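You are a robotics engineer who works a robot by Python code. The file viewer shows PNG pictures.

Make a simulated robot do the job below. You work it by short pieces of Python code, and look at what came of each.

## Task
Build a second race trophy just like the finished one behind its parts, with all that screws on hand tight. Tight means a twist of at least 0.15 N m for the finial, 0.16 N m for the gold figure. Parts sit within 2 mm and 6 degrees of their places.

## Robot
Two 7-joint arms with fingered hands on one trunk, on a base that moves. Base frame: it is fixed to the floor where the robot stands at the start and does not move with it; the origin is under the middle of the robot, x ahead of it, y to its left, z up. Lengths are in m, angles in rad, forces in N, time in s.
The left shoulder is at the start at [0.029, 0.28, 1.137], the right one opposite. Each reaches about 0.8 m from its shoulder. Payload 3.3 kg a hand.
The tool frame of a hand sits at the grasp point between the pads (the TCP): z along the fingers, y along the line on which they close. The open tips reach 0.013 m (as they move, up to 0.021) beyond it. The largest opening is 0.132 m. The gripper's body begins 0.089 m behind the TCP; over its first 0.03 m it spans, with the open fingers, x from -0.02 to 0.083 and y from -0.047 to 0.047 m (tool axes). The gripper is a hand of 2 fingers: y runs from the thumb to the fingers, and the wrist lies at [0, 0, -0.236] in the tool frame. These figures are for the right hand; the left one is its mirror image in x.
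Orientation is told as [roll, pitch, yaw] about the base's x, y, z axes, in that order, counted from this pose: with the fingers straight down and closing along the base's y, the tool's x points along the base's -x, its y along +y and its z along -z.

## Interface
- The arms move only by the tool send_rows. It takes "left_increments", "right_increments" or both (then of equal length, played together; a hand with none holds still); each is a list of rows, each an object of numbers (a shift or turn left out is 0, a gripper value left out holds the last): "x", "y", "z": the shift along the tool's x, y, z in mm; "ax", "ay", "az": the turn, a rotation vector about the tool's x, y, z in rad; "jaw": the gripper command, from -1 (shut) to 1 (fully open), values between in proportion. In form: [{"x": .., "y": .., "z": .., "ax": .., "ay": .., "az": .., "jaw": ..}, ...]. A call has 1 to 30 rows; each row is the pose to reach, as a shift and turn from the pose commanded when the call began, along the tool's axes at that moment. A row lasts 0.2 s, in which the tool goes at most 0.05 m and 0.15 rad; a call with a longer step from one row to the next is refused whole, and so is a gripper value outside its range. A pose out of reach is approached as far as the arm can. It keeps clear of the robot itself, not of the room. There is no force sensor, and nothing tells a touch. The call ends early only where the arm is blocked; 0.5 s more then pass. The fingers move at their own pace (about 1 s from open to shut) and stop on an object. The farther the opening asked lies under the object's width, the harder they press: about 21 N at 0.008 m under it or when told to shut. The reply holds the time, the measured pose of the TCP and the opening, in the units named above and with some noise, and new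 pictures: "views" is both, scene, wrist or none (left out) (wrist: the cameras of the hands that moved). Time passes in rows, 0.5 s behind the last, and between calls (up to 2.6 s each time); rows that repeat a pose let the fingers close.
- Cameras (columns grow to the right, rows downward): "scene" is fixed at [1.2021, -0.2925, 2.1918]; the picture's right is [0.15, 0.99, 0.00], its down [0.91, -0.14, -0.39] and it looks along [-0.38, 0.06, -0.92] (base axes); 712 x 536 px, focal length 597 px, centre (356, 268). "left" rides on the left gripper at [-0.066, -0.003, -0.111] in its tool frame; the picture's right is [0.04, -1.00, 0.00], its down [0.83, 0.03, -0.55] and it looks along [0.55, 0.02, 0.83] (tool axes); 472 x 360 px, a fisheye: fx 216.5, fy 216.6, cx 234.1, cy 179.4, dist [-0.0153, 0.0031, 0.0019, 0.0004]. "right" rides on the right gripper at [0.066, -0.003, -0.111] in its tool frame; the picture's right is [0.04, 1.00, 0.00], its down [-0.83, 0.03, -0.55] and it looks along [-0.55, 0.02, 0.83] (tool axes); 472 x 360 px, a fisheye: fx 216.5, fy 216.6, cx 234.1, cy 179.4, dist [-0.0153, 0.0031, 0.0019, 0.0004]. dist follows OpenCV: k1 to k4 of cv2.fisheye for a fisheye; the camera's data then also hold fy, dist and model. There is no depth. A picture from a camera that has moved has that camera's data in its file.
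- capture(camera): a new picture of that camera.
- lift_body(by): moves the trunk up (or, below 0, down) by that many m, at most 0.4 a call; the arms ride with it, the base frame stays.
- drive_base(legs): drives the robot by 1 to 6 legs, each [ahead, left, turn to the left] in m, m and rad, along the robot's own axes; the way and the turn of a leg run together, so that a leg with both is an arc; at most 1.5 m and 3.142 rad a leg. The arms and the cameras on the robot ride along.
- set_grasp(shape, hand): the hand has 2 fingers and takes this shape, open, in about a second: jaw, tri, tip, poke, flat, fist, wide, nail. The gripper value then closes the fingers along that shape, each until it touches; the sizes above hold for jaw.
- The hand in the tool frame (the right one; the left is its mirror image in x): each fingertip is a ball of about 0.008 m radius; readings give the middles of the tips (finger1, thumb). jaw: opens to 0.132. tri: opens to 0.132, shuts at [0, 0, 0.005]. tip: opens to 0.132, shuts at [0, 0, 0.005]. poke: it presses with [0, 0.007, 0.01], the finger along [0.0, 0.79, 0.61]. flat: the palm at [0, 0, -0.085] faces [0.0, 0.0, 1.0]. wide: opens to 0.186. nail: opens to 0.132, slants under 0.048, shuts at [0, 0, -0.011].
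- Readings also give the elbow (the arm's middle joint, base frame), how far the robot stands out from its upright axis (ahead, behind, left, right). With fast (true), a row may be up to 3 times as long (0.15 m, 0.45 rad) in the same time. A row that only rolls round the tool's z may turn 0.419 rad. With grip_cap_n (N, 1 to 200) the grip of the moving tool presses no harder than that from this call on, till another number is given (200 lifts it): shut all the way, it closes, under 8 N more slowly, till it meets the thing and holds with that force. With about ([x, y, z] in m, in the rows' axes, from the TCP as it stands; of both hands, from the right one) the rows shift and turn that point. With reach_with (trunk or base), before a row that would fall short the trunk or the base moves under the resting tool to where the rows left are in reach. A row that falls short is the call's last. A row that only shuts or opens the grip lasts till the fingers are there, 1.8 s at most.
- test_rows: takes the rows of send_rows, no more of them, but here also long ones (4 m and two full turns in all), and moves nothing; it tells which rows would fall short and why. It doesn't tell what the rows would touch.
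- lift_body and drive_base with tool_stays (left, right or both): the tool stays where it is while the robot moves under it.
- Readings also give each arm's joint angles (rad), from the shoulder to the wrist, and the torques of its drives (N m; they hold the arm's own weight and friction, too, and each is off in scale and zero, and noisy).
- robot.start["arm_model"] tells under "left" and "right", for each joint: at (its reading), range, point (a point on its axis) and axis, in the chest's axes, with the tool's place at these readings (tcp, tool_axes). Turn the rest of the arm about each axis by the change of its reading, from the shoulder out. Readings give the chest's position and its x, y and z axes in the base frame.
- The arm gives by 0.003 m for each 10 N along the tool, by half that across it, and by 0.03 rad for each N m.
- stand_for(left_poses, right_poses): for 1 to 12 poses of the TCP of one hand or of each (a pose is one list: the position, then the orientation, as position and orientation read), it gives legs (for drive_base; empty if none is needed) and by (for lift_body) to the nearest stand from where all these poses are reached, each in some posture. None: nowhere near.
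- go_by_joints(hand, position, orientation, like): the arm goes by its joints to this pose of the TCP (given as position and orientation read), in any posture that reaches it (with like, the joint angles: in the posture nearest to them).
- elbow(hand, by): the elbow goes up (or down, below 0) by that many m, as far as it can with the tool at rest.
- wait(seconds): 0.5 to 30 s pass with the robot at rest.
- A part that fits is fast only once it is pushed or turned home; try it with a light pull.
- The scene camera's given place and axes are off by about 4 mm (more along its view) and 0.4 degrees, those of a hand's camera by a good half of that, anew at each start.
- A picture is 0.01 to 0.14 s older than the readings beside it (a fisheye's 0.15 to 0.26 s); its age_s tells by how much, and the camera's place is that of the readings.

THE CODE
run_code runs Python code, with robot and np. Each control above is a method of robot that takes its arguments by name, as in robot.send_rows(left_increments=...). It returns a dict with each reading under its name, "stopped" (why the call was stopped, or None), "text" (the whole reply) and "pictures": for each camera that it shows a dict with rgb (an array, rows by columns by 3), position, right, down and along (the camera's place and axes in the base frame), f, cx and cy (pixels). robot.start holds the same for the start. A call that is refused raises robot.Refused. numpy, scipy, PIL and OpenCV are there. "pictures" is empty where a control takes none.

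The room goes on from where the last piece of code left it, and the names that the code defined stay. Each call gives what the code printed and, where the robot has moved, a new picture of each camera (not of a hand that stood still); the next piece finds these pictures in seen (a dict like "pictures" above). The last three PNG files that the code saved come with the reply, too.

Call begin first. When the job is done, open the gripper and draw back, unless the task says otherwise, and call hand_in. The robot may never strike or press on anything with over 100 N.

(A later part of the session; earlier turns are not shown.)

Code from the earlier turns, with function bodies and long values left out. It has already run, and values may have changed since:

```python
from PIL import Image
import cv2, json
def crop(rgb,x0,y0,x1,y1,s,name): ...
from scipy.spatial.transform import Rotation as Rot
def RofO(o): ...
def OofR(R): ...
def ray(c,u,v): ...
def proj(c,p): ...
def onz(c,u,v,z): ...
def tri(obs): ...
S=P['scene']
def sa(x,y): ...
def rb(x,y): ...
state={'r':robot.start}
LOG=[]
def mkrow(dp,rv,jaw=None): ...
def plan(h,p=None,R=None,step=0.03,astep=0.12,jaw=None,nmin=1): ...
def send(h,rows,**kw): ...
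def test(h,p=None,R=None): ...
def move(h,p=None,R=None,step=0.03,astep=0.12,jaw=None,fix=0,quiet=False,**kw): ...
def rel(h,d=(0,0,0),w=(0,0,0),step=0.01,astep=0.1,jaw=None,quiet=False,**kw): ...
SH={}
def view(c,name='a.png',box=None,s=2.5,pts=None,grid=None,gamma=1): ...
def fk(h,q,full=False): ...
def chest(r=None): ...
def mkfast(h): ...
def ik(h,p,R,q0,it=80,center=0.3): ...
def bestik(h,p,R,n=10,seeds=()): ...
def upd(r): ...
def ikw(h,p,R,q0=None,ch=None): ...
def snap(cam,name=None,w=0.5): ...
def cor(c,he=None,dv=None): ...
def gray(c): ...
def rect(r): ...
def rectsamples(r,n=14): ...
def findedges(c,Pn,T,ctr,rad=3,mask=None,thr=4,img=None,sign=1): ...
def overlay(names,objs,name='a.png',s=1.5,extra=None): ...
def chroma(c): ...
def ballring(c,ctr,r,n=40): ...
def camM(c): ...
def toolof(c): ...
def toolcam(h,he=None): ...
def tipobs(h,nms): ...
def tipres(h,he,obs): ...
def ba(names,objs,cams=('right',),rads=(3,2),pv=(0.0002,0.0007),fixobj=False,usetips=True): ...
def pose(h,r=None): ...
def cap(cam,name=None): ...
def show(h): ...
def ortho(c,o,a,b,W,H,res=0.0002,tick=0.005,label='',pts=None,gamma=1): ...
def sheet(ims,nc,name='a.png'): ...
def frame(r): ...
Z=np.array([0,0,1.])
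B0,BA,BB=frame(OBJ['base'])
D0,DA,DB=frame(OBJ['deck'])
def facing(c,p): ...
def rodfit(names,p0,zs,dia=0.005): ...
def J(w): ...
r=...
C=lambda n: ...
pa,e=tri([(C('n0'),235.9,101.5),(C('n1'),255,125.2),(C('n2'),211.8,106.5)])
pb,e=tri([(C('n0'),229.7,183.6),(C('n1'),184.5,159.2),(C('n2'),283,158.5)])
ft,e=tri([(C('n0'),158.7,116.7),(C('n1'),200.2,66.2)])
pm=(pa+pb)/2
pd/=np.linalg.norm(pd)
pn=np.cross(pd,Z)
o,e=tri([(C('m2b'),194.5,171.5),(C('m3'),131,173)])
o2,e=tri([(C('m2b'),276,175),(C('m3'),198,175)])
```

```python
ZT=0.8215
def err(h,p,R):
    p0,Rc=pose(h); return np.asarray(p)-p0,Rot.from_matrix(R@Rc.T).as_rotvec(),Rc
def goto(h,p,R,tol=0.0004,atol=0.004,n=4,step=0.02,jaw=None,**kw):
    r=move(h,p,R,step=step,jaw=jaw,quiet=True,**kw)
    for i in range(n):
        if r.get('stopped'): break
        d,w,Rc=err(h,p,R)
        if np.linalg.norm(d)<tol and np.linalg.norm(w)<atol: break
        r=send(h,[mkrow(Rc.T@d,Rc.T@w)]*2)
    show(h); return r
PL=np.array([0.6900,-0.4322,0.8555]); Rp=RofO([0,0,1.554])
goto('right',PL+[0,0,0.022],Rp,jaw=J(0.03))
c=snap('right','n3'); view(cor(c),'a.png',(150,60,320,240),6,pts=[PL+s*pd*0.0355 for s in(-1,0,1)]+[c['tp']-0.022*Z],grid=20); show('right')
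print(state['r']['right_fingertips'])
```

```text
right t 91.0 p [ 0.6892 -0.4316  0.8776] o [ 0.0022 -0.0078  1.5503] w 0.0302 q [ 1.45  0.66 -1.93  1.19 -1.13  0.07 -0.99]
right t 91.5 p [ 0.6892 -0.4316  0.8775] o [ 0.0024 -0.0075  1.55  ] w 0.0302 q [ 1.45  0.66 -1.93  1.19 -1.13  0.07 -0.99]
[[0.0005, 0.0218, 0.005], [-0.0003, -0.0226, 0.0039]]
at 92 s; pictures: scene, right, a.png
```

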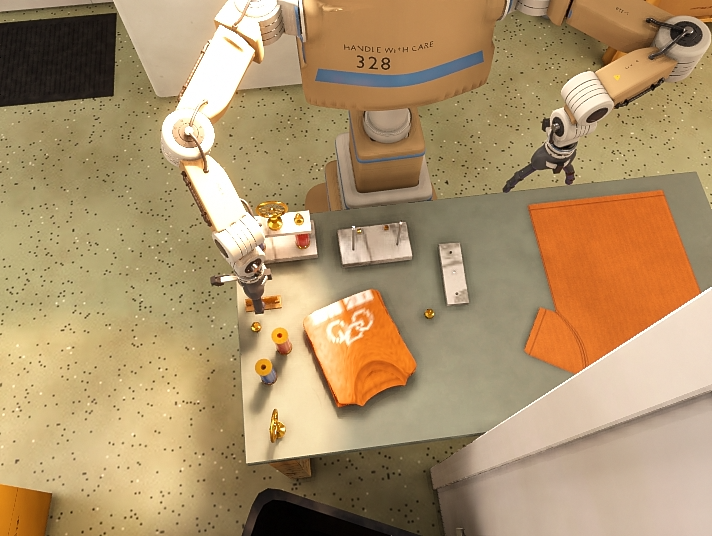

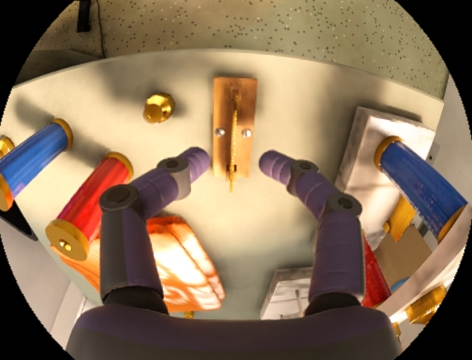

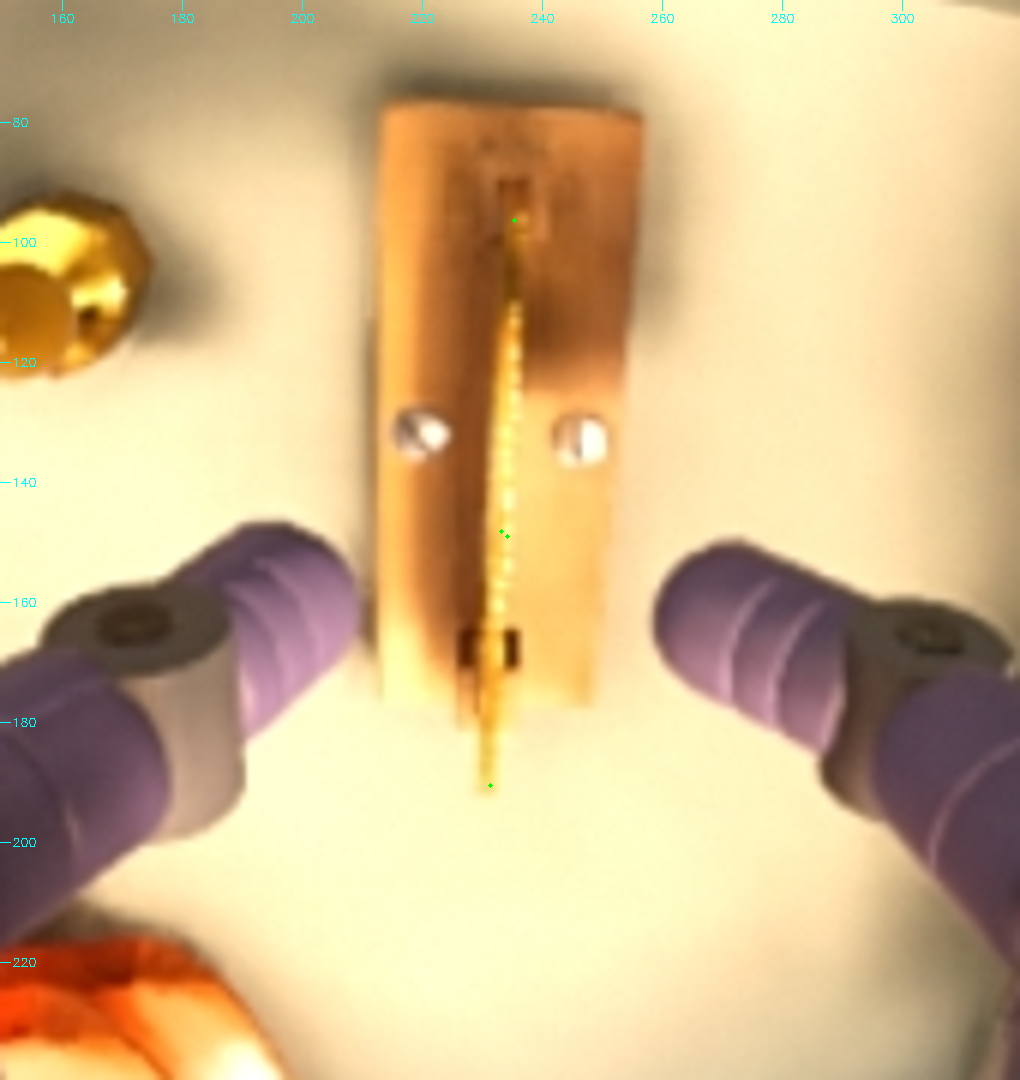

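```python
def st(h,d=(0,0,0),w=(0,0,0),n=2,**kw):
    p0,Rc=pose(h); r=send(h,[mkrow(Rc.T@np.array(d,float),Rc.T@np.array(w,float))]*n,**kw); p1,R1=pose(h)
    print('cmd',np.round(np.array(d)*1e3,2),np.round(np.array(w)*1e3,1),'got',np.round((p1-p0)*1e3,2),np.round(Rot.from_matrix(R1@Rc.T).as_rotvec()*1e3,1),np.round(p1,4),np.round(OofR(R1),4))
for d in[(0,0,0),(.0005,0,0),(.0005,0,0),(.0005,0,0),(-.0005,0,0),(-.0005,0,0),(-.0005,0,0),(0,.001,0),(0,.001,0),(0,-.001,0),(0,-.001,0),(0,0,.002),(0,0,-.002),(0,0,-.002)]: st('right',d)
for w in[(0.005,0,0),(0.005,0,0),(-0.005,0,0),(0,0.005,0),(0,-0.005,0),(0,0,0.005)]: st('right',w=w)
```

```text
cmd [0. 0. 0.] [0. 0. 0.] got [ 0.12 -0.02 -0.01] [-0.1 -0.2 -0. ] [ 0.6893 -0.4316  0.8775] [ 0.0022 -0.0073  1.55  ]
cmd [0.5 0.  0. ] [0. 0. 0.] got [ 1.33 -0.99 -0.21] [-1.7  1.4  1.8] [ 0.6907 -0.4326  0.8773] [ 0.0036 -0.0056  1.5517]
cmd [0.5 0.  0. ] [0. 0. 0.] got [-0.09 -0.02 -0.11] [-0.2 -0.1  0. ] [ 0.6906 -0.4327  0.8772] [ 0.0034 -0.0054  1.5517]
cmd [0.5 0.  0. ] [0. 0. 0.] got [0.63 2.05 0.35] [ 2.3 -1.3 -1.4] [ 0.6912 -0.4306  0.8775] [ 0.0022 -0.0077  1.5504]
cmd [-0.5  0.   0. ] [0. 0. 0.] got [-0.11 -0.   -0.1 ] [ 0.  -0.1  0.4] [ 0.6911 -0.4306  0.8774] [ 0.0021 -0.0077  1.5507]
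cmd [-0.5  0.   0. ] [0. 0. 0.] got [-1.58 -0.53 -0.46] [-3.9 -0.5  1.9] [ 0.6895 -0.4311  0.877 ] [ 0.0016 -0.0038  1.5526]
cmd [-0.5  0.   0. ] [0. 0. 0.] got [-0.01 -0.09 -0.09] [ 0.1  0.2 -0.2] [ 0.6895 -0.4312  0.8769] [ 0.0018 -0.0039  1.5525]
cmd [0. 1. 0.] [0. 0. 0.] got [0.73 0.38 0.51] [ 1.6  1.4 -1.3] [ 0.6902 -0.4308  0.8774] [ 0.0032 -0.0056  1.5512]
cmd [0. 1. 0.] [0. 0. 0.] got [0.49 0.86 0.73] [ 0.5 -0.2 -2.5] [ 0.6907 -0.43    0.8781] [ 0.003  -0.006   1.5487]
cmd [ 0. -1.  0.] [0. 0. 0.] got [-1.12 -2.27 -0.44] [-0.6 -1.   1.9] [ 0.6896 -0.4323  0.8777] [ 0.002  -0.0054  1.5507]
cmd [ 0. -1.  0.] [0. 0. 0.] got [ 0.04  0.21 -0.29] [0.1 0.3 0.4] [ 0.6897 -0.432   0.8774] [ 0.0023 -0.0055  1.551 ]
cmd [0. 0. 2.] [0. 0. 0.] got [-0.15 -0.12  2.35] [ 0.7 -0.7  0.5] [ 0.6895 -0.4322  0.8797] [ 0.0016 -0.0063  1.5515]
cmd [ 0.  0. -2.] [0. 0. 0.] got [ 0.41  1.34 -0.81] [1.3 0.6 0.4] [ 0.6899 -0.4308  0.8789] [ 0.0022 -0.0075  1.5519]
cmd [ 0.  0. -2.] [0. 0. 0.] got [-0.26 -0.67 -4.45] [-0.7 -0.  -0.5] [ 0.6897 -0.4315  0.8745] [ 0.0021 -0.0068  1.5514]
cmd [0. 0. 0.] [5. 0. 0.] got [-0.17 -0.12  0.08] [-0.2 -0.3 -0.1] [ 0.6895 -0.4316  0.8745] [ 0.0019 -0.0066  1.5513]
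cmd [0. 0. 0.] [5. 0. 0.] got [ 0.3  -0.66  1.95] [ 6.8 -0.5  0.8] [ 0.6898 -0.4323  0.8765] [ 0.0015 -0.0134  1.5521]
cmd [0. 0. 0.] [-5.  0.  0.] got [ 0.35  1.57 -0.3 ] [ 1.6  0.  -0.8] [ 0.6901 -0.4307  0.8762] [ 0.0016 -0.015   1.5513]
cmd [0. 0. 0.] [0. 5. 0.] got [-0.12  0.1   0.  ] [ 0.  -0.   0.3] [ 0.69   -0.4306  0.8762] [ 0.0016 -0.015   1.5516]
cmd [0. 0. 0.] [ 0. -5.  0.] got [ 0.01 -0.1  -0.  ] [-0.  -0.  -0.1] [ 0.69   -0.4307  0.8762] [ 0.0016 -0.015   1.5515]
cmd [0. 0. 0.] [0. 0. 5.] got [-0.24 -0.66 -0.92] [-0.4  1.4  8.7] [ 0.6898 -0.4314  0.8753] [ 0.0029 -0.0145  1.5602]
at 103 s; pictures: scene
```

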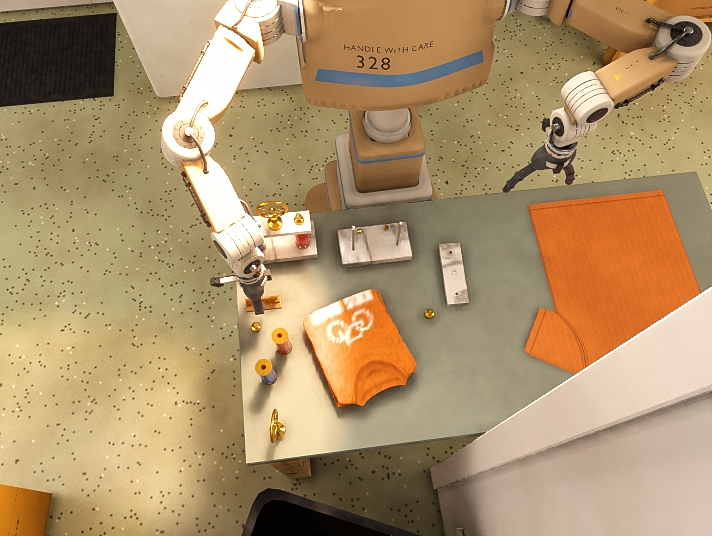

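```python
def track(c0,c1,pts,win=15):
    g0=cv2.cvtColor(np.asarray(c0['rgb'],np.uint8),cv2.COLOR_RGB2GRAY); g1=cv2.cvtColor(np.asarray(c1['rgb'],np.uint8),cv2.COLOR_RGB2GRAY)
    q,s,e=cv2.calcOpticalFlowPyrLK(g0,g1,np.float32(pts).reshape(-1,1,2),None,winSize=(win,win),maxLevel=2); return q.reshape(-1,2)
c0=cap('right'); pts=np.array([(219.5,132),(246.5,133),(235,30),(300,30),(170,30)],float); Rc=c0['tR']; cum=np.zeros(3); cw=np.zeros(3)
for d,w in[((.0005,0,0),0)]*3+[((-.0005,0,0),0)]*3+[((0,.0005,0),0)]*3+[((0,-.0005,0),0)]*3+[((0,0,0),(-.005,0,0))]*3+[((0,0,.002),0),((0,0,-.002),0)]:
    w=np.zeros(3)+w; r=send('right',[mkrow(Rc.T@np.array(d),Rc.T@w)]*3); cum+=d; cw+=w; c1=cap('right'); f=track(c0,c1,pts)-pts
    far=f[2:].mean(0); near=f[:2].mean(0)
    print(np.round(cum*1e3,1),np.round(cw*1e3),'screw px',np.round(near,2),'floor px',np.round(far,2),'| cam',np.round((c1['tp']-c0['tp'])*1e3,1),np.round(Rot.from_matrix(c1['tR']@Rc.T).as_rotvec()*1e3,1),'| read',np.round((np.array(r['right_position'])-c0['tp'])*1e3,1),np.round(r['right_joint angles'],3))
```

```text
[0.5 0.  0. ] [0. 0. 0.] screw px [ 0.15 -0.21] floor px [-4.67  1.06] | cam [0.5 0.1 0.5] [0.  0.2 0.1] | read [-0.1  0.5  0.5] [ 1.447  0.656 -1.927  1.176 -1.121  0.08  -1.007]
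[1. 0. 0.] [0. 0. 0.] screw px [ 0.6  -0.14] floor px [-4.55  1.11] | cam [ 2.2 -0.5  0.8] [ 2.3  0.8 -1.1] | read [-0.7  0.3  1.8] [ 1.447  0.653 -1.927  1.168 -1.121  0.084 -1.011]
[1.5 0.  0. ] [0. 0. 0.] screw px [1.29 0.19] floor px [4.6  0.31] | cam [ 2.  -0.4  0.8] [ 2.4  0.9 -1.2] | read [-0.9  0.4  1.7] [ 1.447  0.653 -1.927  1.169 -1.121  0.084 -1.009]
[1. 0. 0.] [0. 0. 0.] screw px [1.43 0.14] floor px [0.32 0.05] | cam [ 2.  -0.5  0.8] [ 2.3  0.9 -1.3] | read [-0.9  0.3  1.7] [ 1.447  0.653 -1.927  1.169 -1.121  0.084 -1.009]
[0.5 0.  0. ] [0. 0. 0.] screw px [ 1.49 -0.12] floor px [-35.78  17.94] | cam [ 2.  -0.4  0.8] [ 2.4  0.8 -1.3] | read [-0.8  0.4  1.7] [ 1.447  0.653 -1.927  1.168 -1.121  0.084 -1.009]
[0. 0. 0.] [0. 0. 0.] screw px [0.63 0.15] floor px [-4.29  1.02] | cam [-1.3 -1.2  1.2] [ 0.4 -0.3 -0.4] | read [-0.6  0.5  1.8] [ 1.447  0.656 -1.927  1.176 -1.121  0.079 -1.005]
[0.  0.5 0. ] [0. 0. 0.] screw px [ 0.13 -0.23] floor px [ 0.13 -0.05] | cam [-1.1 -1.3  1.2] [ 0.3 -0.4 -0.4] | read [-0.4  0.4  1.9] [ 1.447  0.656 -1.927  1.176 -1.121  0.08  -1.005]
[0. 1. 0.] [0. 0. 0.] screw px [ 0.2  -0.34] floor px [-29.81  17.78] | cam [-1.2 -1.3  1.2] [ 0.3 -0.3 -0.3] | read [-0.5  0.4  1.9] [ 1.447  0.656 -1.927  1.176 -1.121  0.08  -1.005]
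[0.  1.5 0. ] [0. 0. 0.] screw px [ 0.2  -0.26] floor px [-4.09  0.55] | cam [-0.6  0.3  0.8] [ 1.  -0.  -0.2] | read [0.2 2.1 0.6] [ 1.445  0.654 -1.925  1.18  -1.121  0.077 -1.002]
[0. 1. 0.] [0. 0. 0.] screw px [-1.16 -0.68] floor px [-0.16 -0.12] | cam [-1.5  1.1  0.9] [0.1 1.1 0.2] | read [-0.2  0.4  0.3] [ 1.447  0.66  -1.925  1.185 -1.121  0.075 -1.002]
[0.  0.5 0. ] [0. 0. 0.] screw px [-1.08 -0.59] floor px [-0.19 -0.11] | cam [-1.5  1.2  0.9] [-0.   1.3  0.4] | read [-0.2  0.5  0.3] [ 1.447  0.66  -1.925  1.185 -1.121  0.075 -1.002]
[0. 0. 0.] [0. 0. 0.] screw px [-0.85  0.89] floor px [-0.07  0.11] | cam [-0.6 -1.4 -1.4] [-0.4  0.5 -0.6] | read [-0.4 -0.   1.2] [ 1.445  0.658 -1.927  1.178 -1.119  0.079 -1.007]
[0. 0. 0.] [-5.  0.  0.] screw px [-0.6   1.19] floor px [-0.59  1.73] | cam [ 0.6 -0.5  0.7] [-8.1  2.5 -1.8] | read [ 0.  -0.   1.7] [ 1.447  0.651 -1.929  1.173 -1.126  0.075 -1.004]
[0. 0. 0.] [-10.   0.   0.] screw px [0.64 1.73] floor px [0.96 3.64] | cam [-1.3 -0.2  0.3] [-13.5  -0.3  -0. ] | read [ 0.4 -0.4  2.7] [ 1.449  0.653 -1.929  1.183 -1.127  0.066 -0.997]
[0. 0. 0.] [-15.   0.   0.] screw px [-0.02  1.1 ] floor px [-0.08  2.51] | cam [-0.3 -0.4  0.4] [-12.4   1.1   0.7] | read [1.  0.3 1.2] [ 1.449  0.649 -1.929  1.178 -1.127  0.068 -0.998]
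[0. 0. 2.] [-15.   0.   0.] screw px [0.46 0.35] floor px [0.08 2.55] | cam [ 0.1 -1.8  1. ] [-13.6   0.6   0.1] | read [1.4 0.4 2.8] [ 1.452  0.649 -1.929  1.18  -1.131  0.07  -0.998]
[0. 0. 0.] [-15.   0.   0.] screw px [0.06 1.04] floor px [-0.05  2.59] | cam [ 0.1 -0.5  0.2] [-12.1   1.9   0.6] | read [0.  1.  1.3] [ 1.449  0.649 -1.929  1.178 -1.127  0.068 -0.998]
at 115 s; pictures: scene
```

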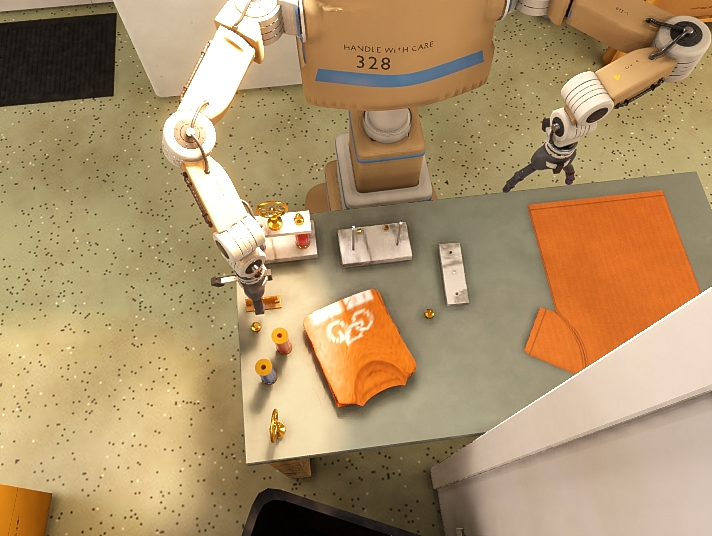

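```python
EST={}
def meas(h,c=None):
    c=c or cap(h); r=state['r']
    return .55*c['tp']+.45*np.array(r[h+'_position']),Rot.from_matrix([c['tR'],RofO(r[h+'_orientation'])]).mean().as_matrix()
def reset(h):
    p,R=meas(h); EST[h]=[p,R,.0007**2,.004**2]
def pose(h,r=None): return EST[h][0].copy(),EST[h][1].copy()
def blend(h,L=0,A=0):
    E=EST[h]; p,R=meas(h); E[2]+=(.004*L)**2+(.001*A)**2+.00015**2; E[3]+=(.002*A)**2+.0005**2
    k=E[2]/(E[2]+.0007**2); d=p-E[0]; E[0]=E[0]+k*d; E[2]*=1-k
    k=E[3]/(E[3]+.004**2); w=Rot.from_matrix(R@E[1].T).as_rotvec(); E[1]=Rot.from_rotvec(k*w).as_matrix()@E[1]; E[3]*=1-k
    return d,w
def send(h,rows,free=True,**kw):
    r=upd(robot.send_rows(**{h+'_increments':rows},**kw)); l=rows[-1]; E=EST[h]
    if r.get('stopped'): reset(h); return r
    dp=np.array([l.get(k,0) for k in'xyz'])*1e-3; rv=np.array([l.get(k,0) for k in('ax','ay','az')]); dR=Rot.from_rotvec(rv).as_matrix()
    if 'about' in kw: ab=np.array(kw['about']); dp=dp+ab-dR@ab
    E[0]=E[0]+E[1]@dp; E[1]=E[1]@dR
    if free:
        d,w=blend(h,np.linalg.norm(dp),np.linalg.norm(rv))
        if np.linalg.norm(d)>0.004 or np.linalg.norm(w)>0.02: print('  off by',d*1e3,w*1e3)
    return r
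def show(h):
    r=state['r']; p,R=meas(h); print(h,'t',r['time_s'],'est',EST[h][0],np.round(OofR(EST[h][1]),3),'meas-est',np.round((p-EST[h][0])*1e3,1),np.round(Rot.from_matrix(R@EST[h][1].T).as_rotvec()*1e3),'w',r[h+'_gripper_width'],'q',np.round(r[h+'_joint angles'],2))
def goto(h,p,R,step=0.02,jaw=None,n=1,quiet=False,**kw):
    r=move(h,p,R,step=step,jaw=jaw,quiet=True,**kw)
    for i in range(n):
        if r.get('stopped'): break
        d,w,Rc=err(h,p,R); r=send(h,[mkrow(Rc.T@d,Rc.T@w)]*2)
    if not quiet: show(h)
    return r
def body(by,stays=None):
    r=upd(robot.lift_body(by=by,**({'tool_stays':stays} if stays else {}))); reset('left'); reset('right'); print('chest',r['chest position']); return r
def drive(legs,stays=None):
    r=upd(robot.drive_base(legs=legs,**({'tool_stays':stays} if stays else {}))); upd(robot.wait(seconds=0.5)); reset('left'); reset('right'); print('base',r['robot x, y, heading'],'chest',r['chest position']); return r
def grip(h,jaw,capN=None,n=1):
    kw={'grip_cap_n':capN} if capN else {}
    r=send(h,[{'jaw':float(jaw)}]*n,free=False,**kw); print('width',r[h+'_gripper_width'],r[h+'_fingertips']); return r
reset('right'); reset('left')
goto('right',PL+[0.0002,0,0.012],Rp,n=2)
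goto('right',PL+[0.0002,0,-0.003],Rp,step=0.005)
c=snap('right','n4')
tc=toolcam('right'); view(c,'a.png',(150,60,320,240),6,pts=[proj(tc,q) for q in[(0,0,0.005),(0,0,-0.003),(.0355,0,-.003),(-.0355,0,-.003)]],grid=20)
```

```text
right t 117.2 est [ 0.6904 -0.432   0.8675] [-0.001 -0.     1.553] meas-est [0.6 0.6 0.1] [ 1. -2. -2.] w 0.0303 q [ 1.43  0.64 -1.93  1.16 -1.11  0.06 -1.  ]
right t 119.0 est [ 0.6905 -0.4324  0.8523] [-0.    -0.     1.554] meas-est [ 0.9 -0.6 -0.7] [ 1. -2. -2.] w 0.0303 q [ 1.39  0.62 -1.94  1.12 -1.07  0.06 -1.02]
at 120 s; pictures: scene, right, a.png
```

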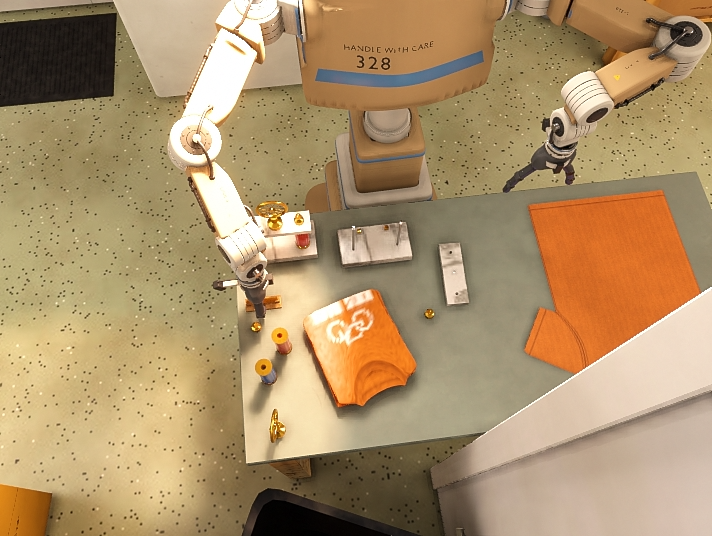

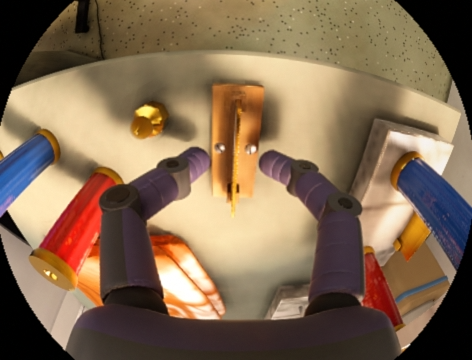

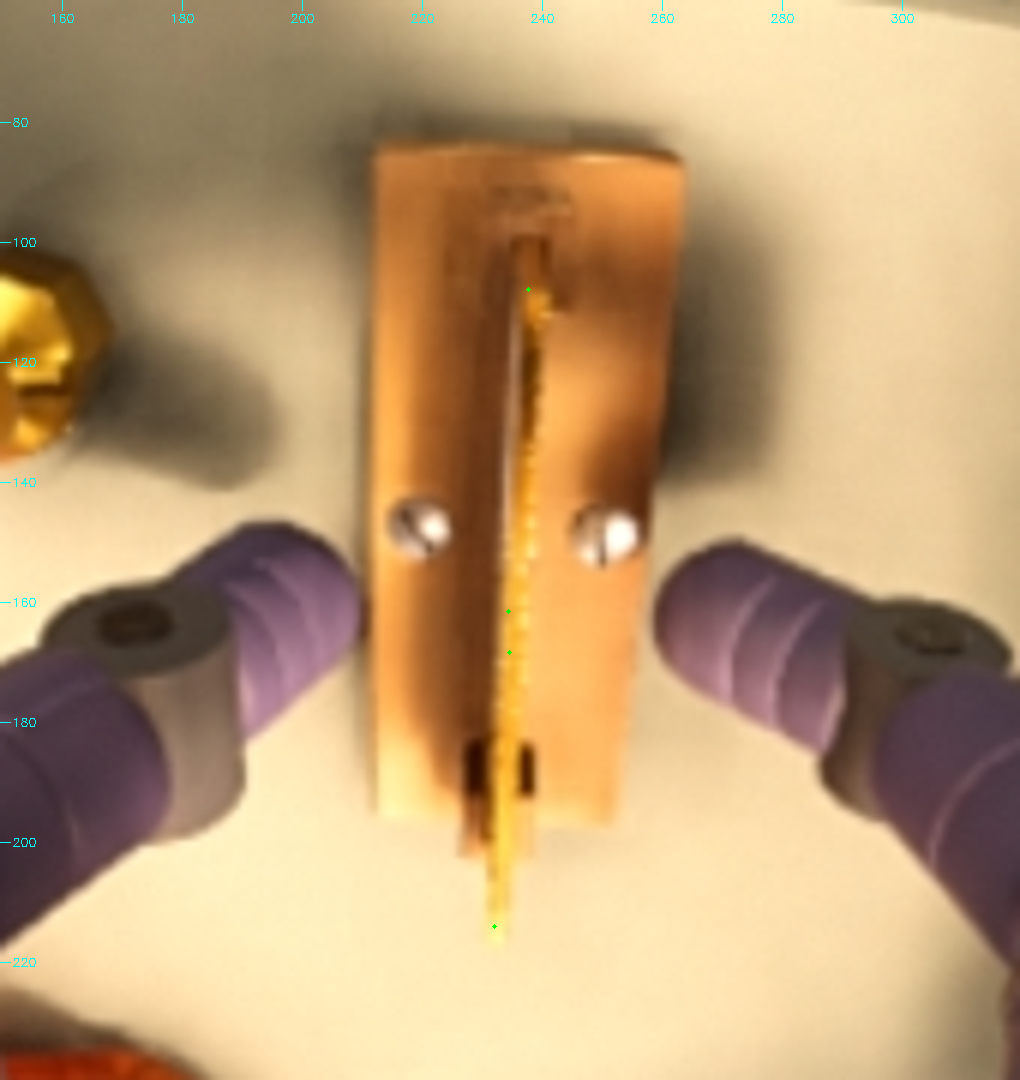

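```python
def shift(h,d=(0,0,0),w=(0,0,0),step=0.005,astep=0.1,hold=1,free=True,jaw=None,**kw):
    Rc=EST[h][1]; dp=Rc.T@np.asarray(d,float); rv=Rc.T@np.asarray(w,float)
    n=int(max(1,np.ceil(np.linalg.norm(dp)/step-1e-6),np.ceil(np.linalg.norm(rv)/astep-1e-6)))
    rows=[mkrow(dp*(i+1)/n,rv*(i+1)/n,jaw) for i in range(n)]; rows+=[rows[-1]]*hold
    return send(h,rows,free=free,**kw)
shift('right',(-0.0007,0,0))
grip('right',J(0.012),7); grip('right',-1,7); grip('right',-1,14)
c=snap('right','n5'); a=view(c,None,(150,60,320,240),4,grid=20)
shift('right',(0,0,0.02),step=0.003); show('right')
c=snap('right','n6'); b=view(c,None,(150,60,320,240),4,grid=20); sheet([a,b],2)
```

```text
width 0.0108 [[-0.0007, 0.0124, 0.005], [0.0, -0.0138, 0.0042]]
width 0.0 [[0.0, 0.0059, 0.005], [-0.0003, -0.0073, 0.0044]]
width 0.0 [[0.0, 0.0059, 0.005], [0.0002, -0.0068, 0.0035]]
right t 125.8 est [ 0.6895 -0.4322  0.8725] [-0.001 -0.001  1.553] meas-est [-0.9  0.7  0.6] [ 1. -1. -1.] w 0.0 q [ 1.44  0.66 -1.92  1.19 -1.12  0.05 -0.99]
at 126 s; pictures: scene, right, a.png
```

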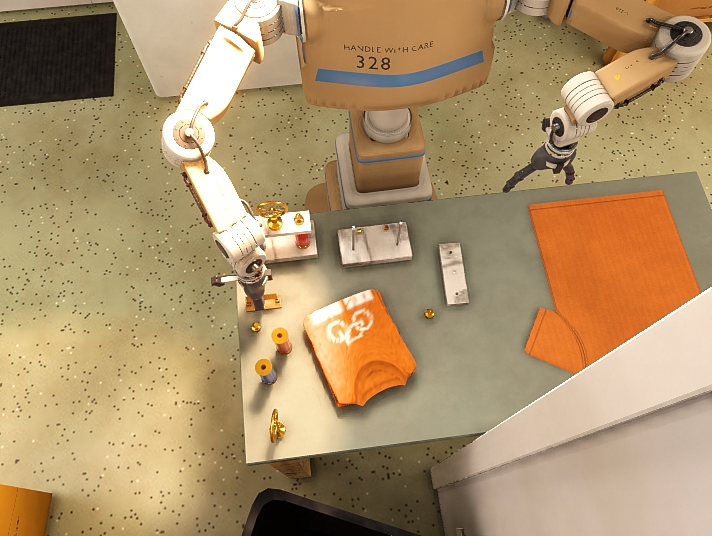

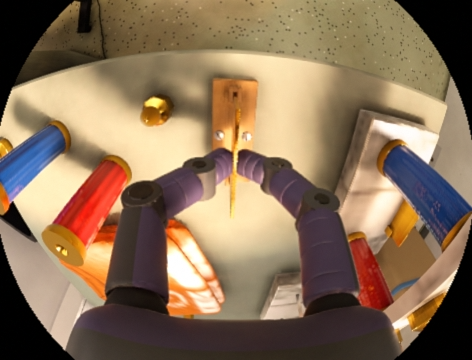

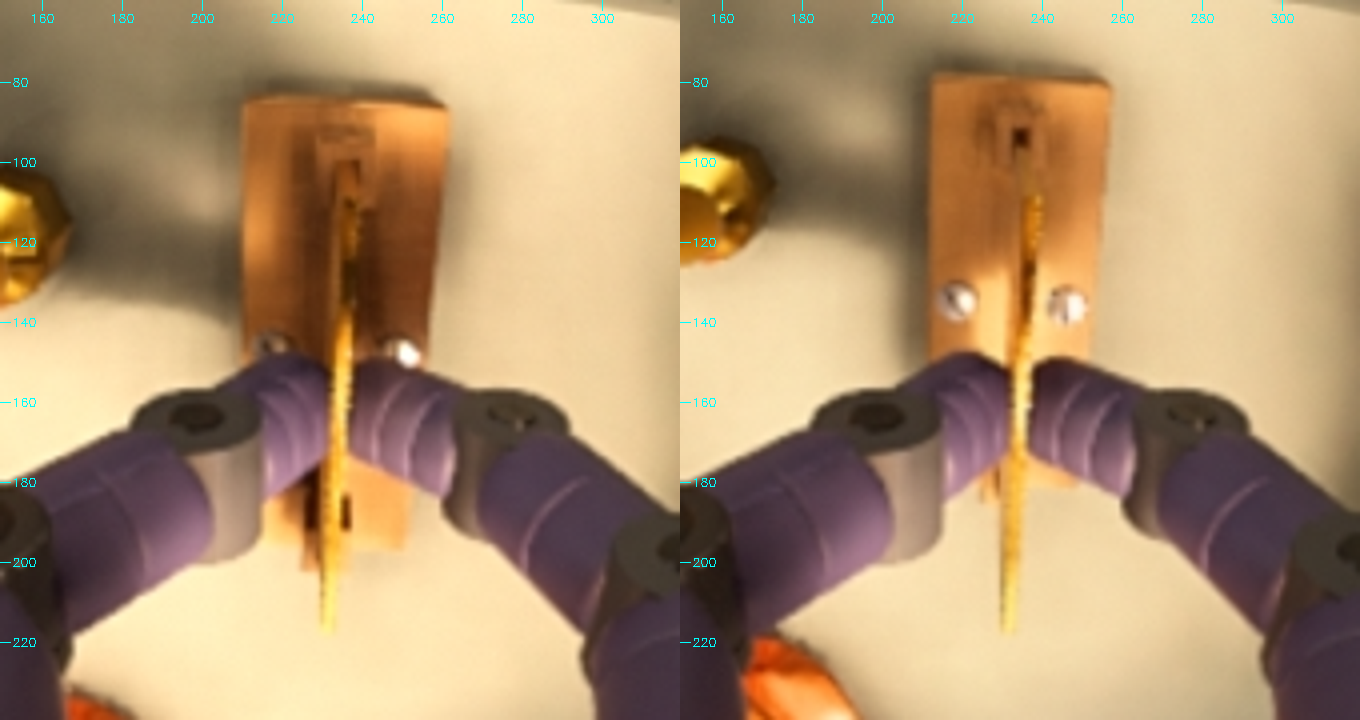

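```python
move('right',[0.69,-0.40,1.0],Rp)
viewsL=[([0.56,0.10,1.01],[0,0,np.pi]),([0.58,0.0,1.01],[0,0,np.pi-0.5]),([0.58,-0.06,1.01],[0,0,np.pi-1.0]),([0.60,-0.08,1.01],[0,0,np.pi-1.6]),([0.62,-0.07,1.01],[0,0,np.pi-2.4]),([0.63,-0.06,1.01],[0,0,np.pi-3.1]),([0.58,-0.05,1.01],[0,0.15,np.pi-1.6]),([0.55,-0.07,1.01],[0,0,np.pi+0.1]),([0.56,-0.03,1.01],[0,0,np.pi+0.9])]
for p,o in viewsL:
    q,e,m,el=ikw('left',p,RofO(o)); print(np.round(q,2),round(e,4),round(m,2),el)
```

```text
right t 127.9 est [ 0.6898 -0.3998  1.0004] [0.    0.001 1.554] meas-est [-0.2  0.2  0.4] [-5.  1. -0.] w 0.0 q [ 1.84  0.65 -2.05  1.47 -1.28  0.23 -0.74]
[ 1.93  0.3  -1.99  2.1  -1.14  0.14  1.75] 0.0 0.33 [0.5443 0.2858 1.3942]
[ 1.91 -0.03 -1.96  1.75 -1.12  0.25  1.27] 0.0 0.34 [0.5502 0.1881 1.3906]
[ 1.88 -0.23 -1.94  1.51 -1.15  0.32  0.76] 0.0 0.17 [0.5395 0.1312 1.3815]
[ 1.86 -0.32 -1.96  1.31 -1.17  0.38  0.05] 0.0 0.09 [0.5328 0.1081 1.3726]
[ 1.85 -0.3  -1.99  1.24 -1.18  0.41 -0.83] 0.0 0.1 [0.5354 0.1125 1.3699]
[ 1.85 -0.28 -2.    1.23 -1.17  0.41 -1.57] 0.0 0.12 [0.5381 0.1192 1.3698]
[ 1.83 -0.03 -1.88  1.7  -1.08  0.19  0.15] 0.0 0.37 [0.5555 0.1888 1.3706]
[ 1.89 -0.26 -1.9   1.6  -1.15  0.29  1.97] 0.0 0.14 [0.5364 0.1236 1.3828]
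[ 1.84 -0.11 -1.86  1.71 -1.23  0.22  2.72] 0.0 0.24 [0.5505 0.1646 1.3747]
at 128 s; pictures: scene, right
```

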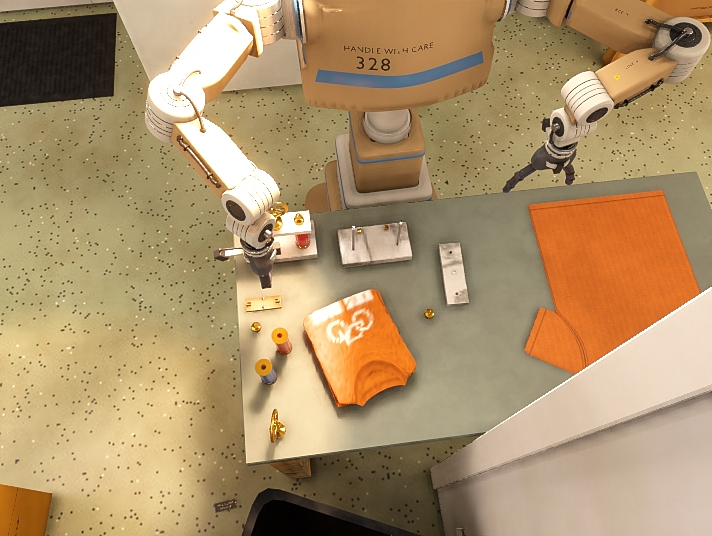

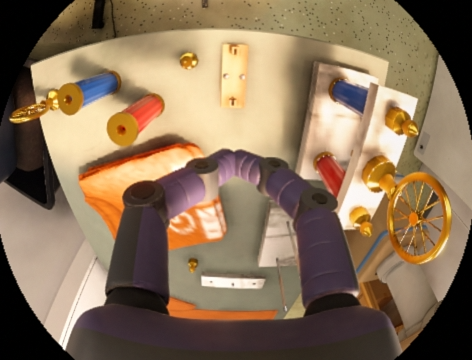

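```python
c=cap('scene','s1'); a=view(c,None,(200,480,260,530),10,grid=10); c2=cap('right','f0'); b=view(c2,None,(175,0,235,50),10,grid=10)
sheet([a,b],2,'a.png')
print(onz(c,226,505.5,0),onz(cor(c2),205,3,0))
sheet([view(S,None,(230,190,320,470),3.5),view(c,None,(230,190,320,470),3.5)],2,'b.png')
for l in LOG[-8:]: print(l['time_s'],l['right_gripper_width'],l['right_fingertips'],l['right_position'])
print(state['r']['text'])
```

```text
[ 1.0904 -0.7239  0.    ] [ 0.8318 -0.731   0.    ]
120.2 0.0303 [[0.0005, 0.0218, 0.005], [-0.0003, -0.0226, 0.0039]] [0.6893, -0.4322, 0.8527]
121.7 0.0108 [[-0.0007, 0.0124, 0.005], [0.0, -0.0138, 0.0042]] [0.6893, -0.4321, 0.8527]
122.8 0.0 [[0.0, 0.0059, 0.005], [-0.0003, -0.0073, 0.0044]] [0.6893, -0.4322, 0.8526]
123.3 0.0 [[0.0, 0.0059, 0.005], [0.0002, -0.0068, 0.0035]] [0.6892, -0.4321, 0.8526]
123.8 0.0 [[0.0, 0.0059, 0.005], [0.0002, -0.0068, 0.0035]] [0.6893, -0.4321, 0.8526]
125.8 0.0 [[0.0, 0.0059, 0.005], [0.0002, -0.0068, 0.0035]] [0.6891, -0.4302, 0.8744]
126.3 0.0 [[0.0, 0.0059, 0.005], [0.0002, -0.0068, 0.0035]] [0.6892, -0.4301, 0.8744]
127.9 0.0 [[-0.0006, 0.003, 0.0035], [0.0003, -0.0047, 0.0028]] [0.6889, -0.3999, 1.0018]
time_s: 127.9
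left_position: [0.5504, 0.241, 0.9897]
left_orientation: [-0.001, -0.003, -3.14]
left_gripper_width: 0.132
left_shape: jaw
left_fingertips: [[-0.0003, 0.0741, 0.0052], [0.0003, -0.0743, 0.0047]]
left_joint angles: [1.644, 0.878, -1.709, 2.234, -1.475, -0.021, 1.353]
left_joint torques: [9.23, -0.82, 4.48, -0.42, 0.08, -0.08, 0.05]
left_elbow: [0.4784, 0.4263, 1.3167]
right_position: [0.6889, -0.3999, 1.0018]
right_orientation: [0.0, 0.006, 1.553]
right_gripper_width: 0.0
right_shape: jaw
right_fingertips: [[-0.0006, 0.003, 0.0035], [0.0003, -0.0047, 0.0028]]
right_joint angles: [1.838, 0.648, -2.046, 1.471, -1.279, 0.23, -0.744]
right_joint torques: [12.51, -1.23, 4.93, -1.07, 0.0, 0.06, -0.11]
right_elbow: [0.511, -0.4947, 1.3596]
right joints allow a turn about the tool's z of: [3.84, -2.443]
trunk travel left (down, up): [-0.59, 0.17]
robot x, y, heading: [0.2517, -0.0596, -0.0]
stands out: [0.494, 0.297, 0.55, 0.511]
chest position: [0.2551, -0.0588, 1.3072]
chest axes: [[1.0, 0.0, -0.0098], [0.0, 1.0, 0.0001], [0.0098, -0.0001, 1.0]]
at 128 s; pictures: a.png, b.png
```

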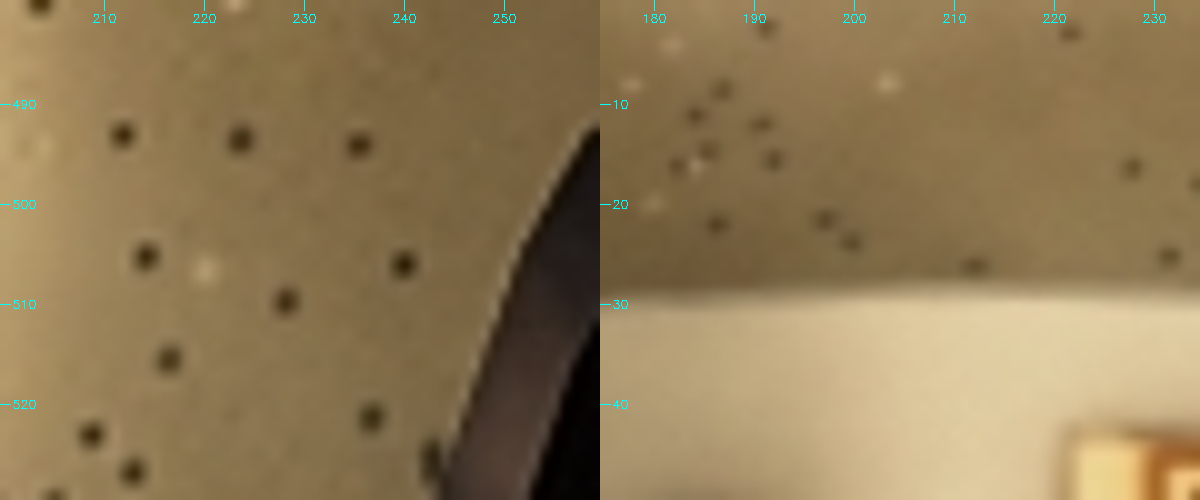

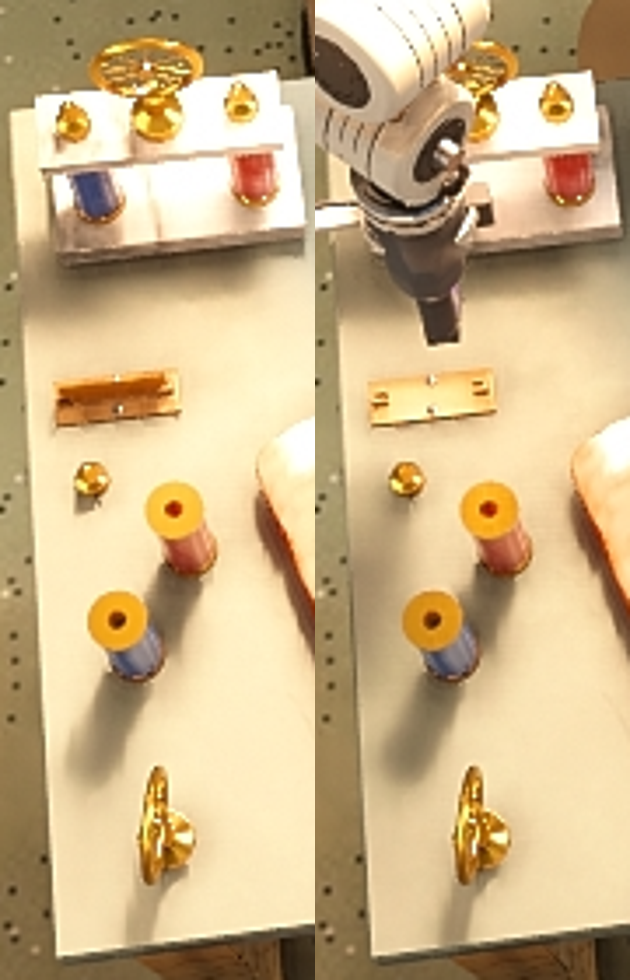

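```python
view(SH['s1'],'a.png',(0,300,400,536),3.5,grid=20)
view(SH['f0'],'b.png',(60,0,420,120),4,grid=20)
print(seen.keys()); view(seen['scene'],'c.png',(196,480,256,530),12,grid=10)
```

```text
dict_keys(['scene', 'right', 'left'])
at 128 s; pictures: a.png, b.png, c.png
```

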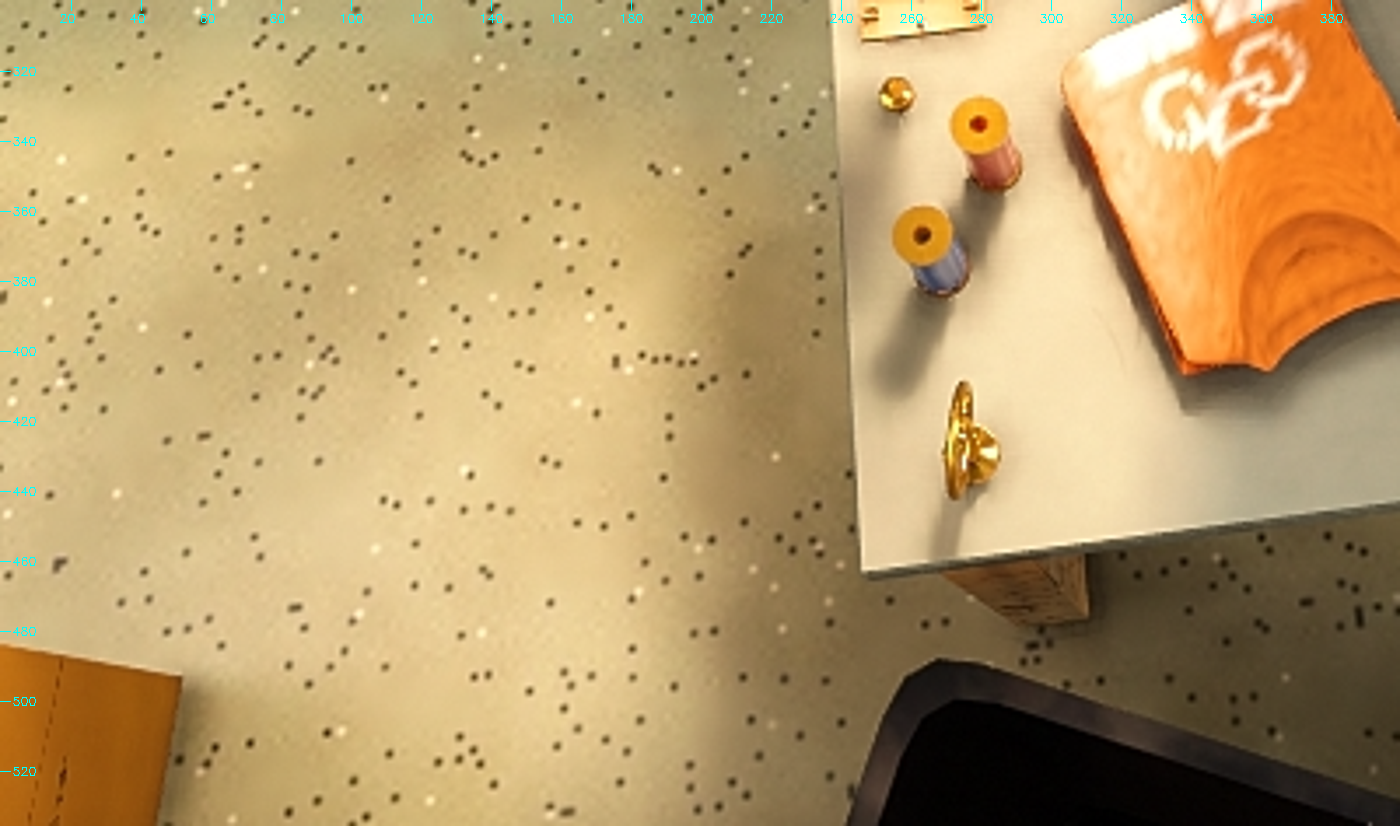

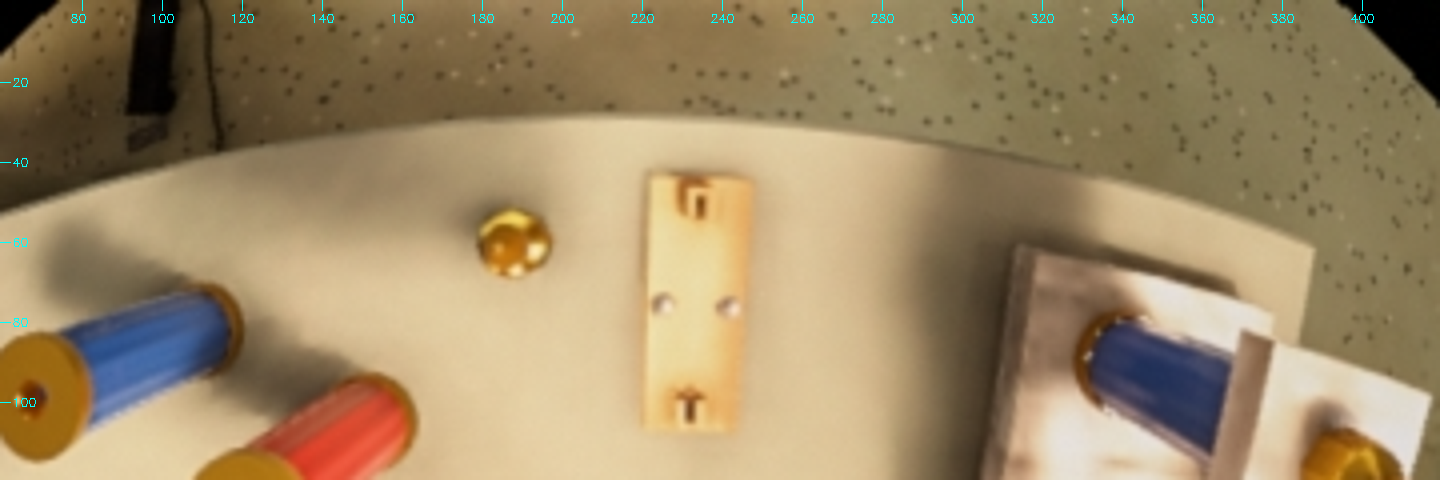

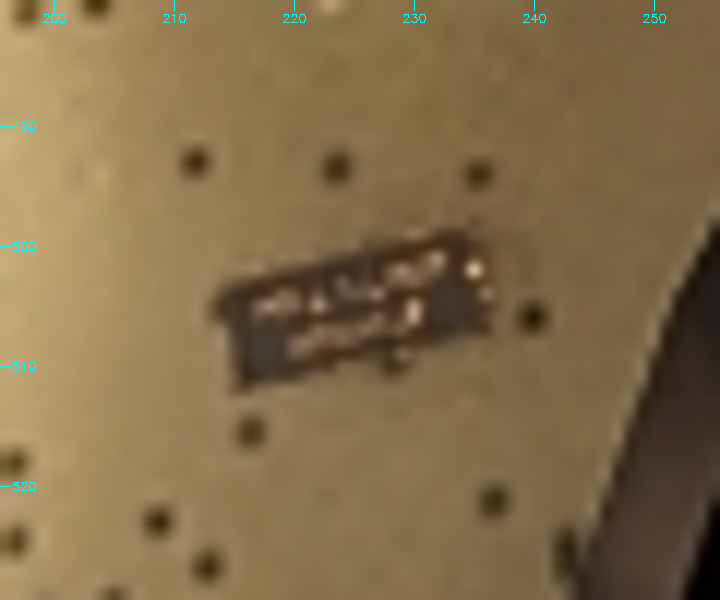

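```python
print(onz(C('f0'),96,33,0),onz(C('f0'),97,28,0))
move('right',[0.68,-0.50,1.16],Rp,jaw=1,grip_cap_n=20)
move('right',[0.66,-0.62,1.16],RofO([0,-0.1,-0.2]))
c=snap('right','f1'); view(c,'a.png',grid=20)
im=ortho(c,[1.3,-0.8,0],[0,-1,0],[1,0,0],2.0,2.0,0.002,tick=0.1); Image.fromarray(im).save('b.png')
```

```text
[ 1.4405 -0.6614  0.    ] [ 1.4325 -0.6896  0.    ]
right t 130.3 est [ 0.6798 -0.4986  1.1611] [-0.     0.001  1.554] meas-est [-0.1  0.8  0.7] [-4. -0. -1.] w 0.131 q [ 2.34  0.64 -2.45  1.27 -1.42  0.66 -1.14]
right t 134.3 est [ 0.6611 -0.6213  1.1588] [ 0.    -0.1   -0.198] meas-est [ 0.1 -0.2 -0.2] [ 0. -0.  2.] w 0.131 q [ 2.36  0.87 -2.48  1.06 -1.48  0.51  0.22]
at 135 s; pictures: scene, right, a.png, b.png
```

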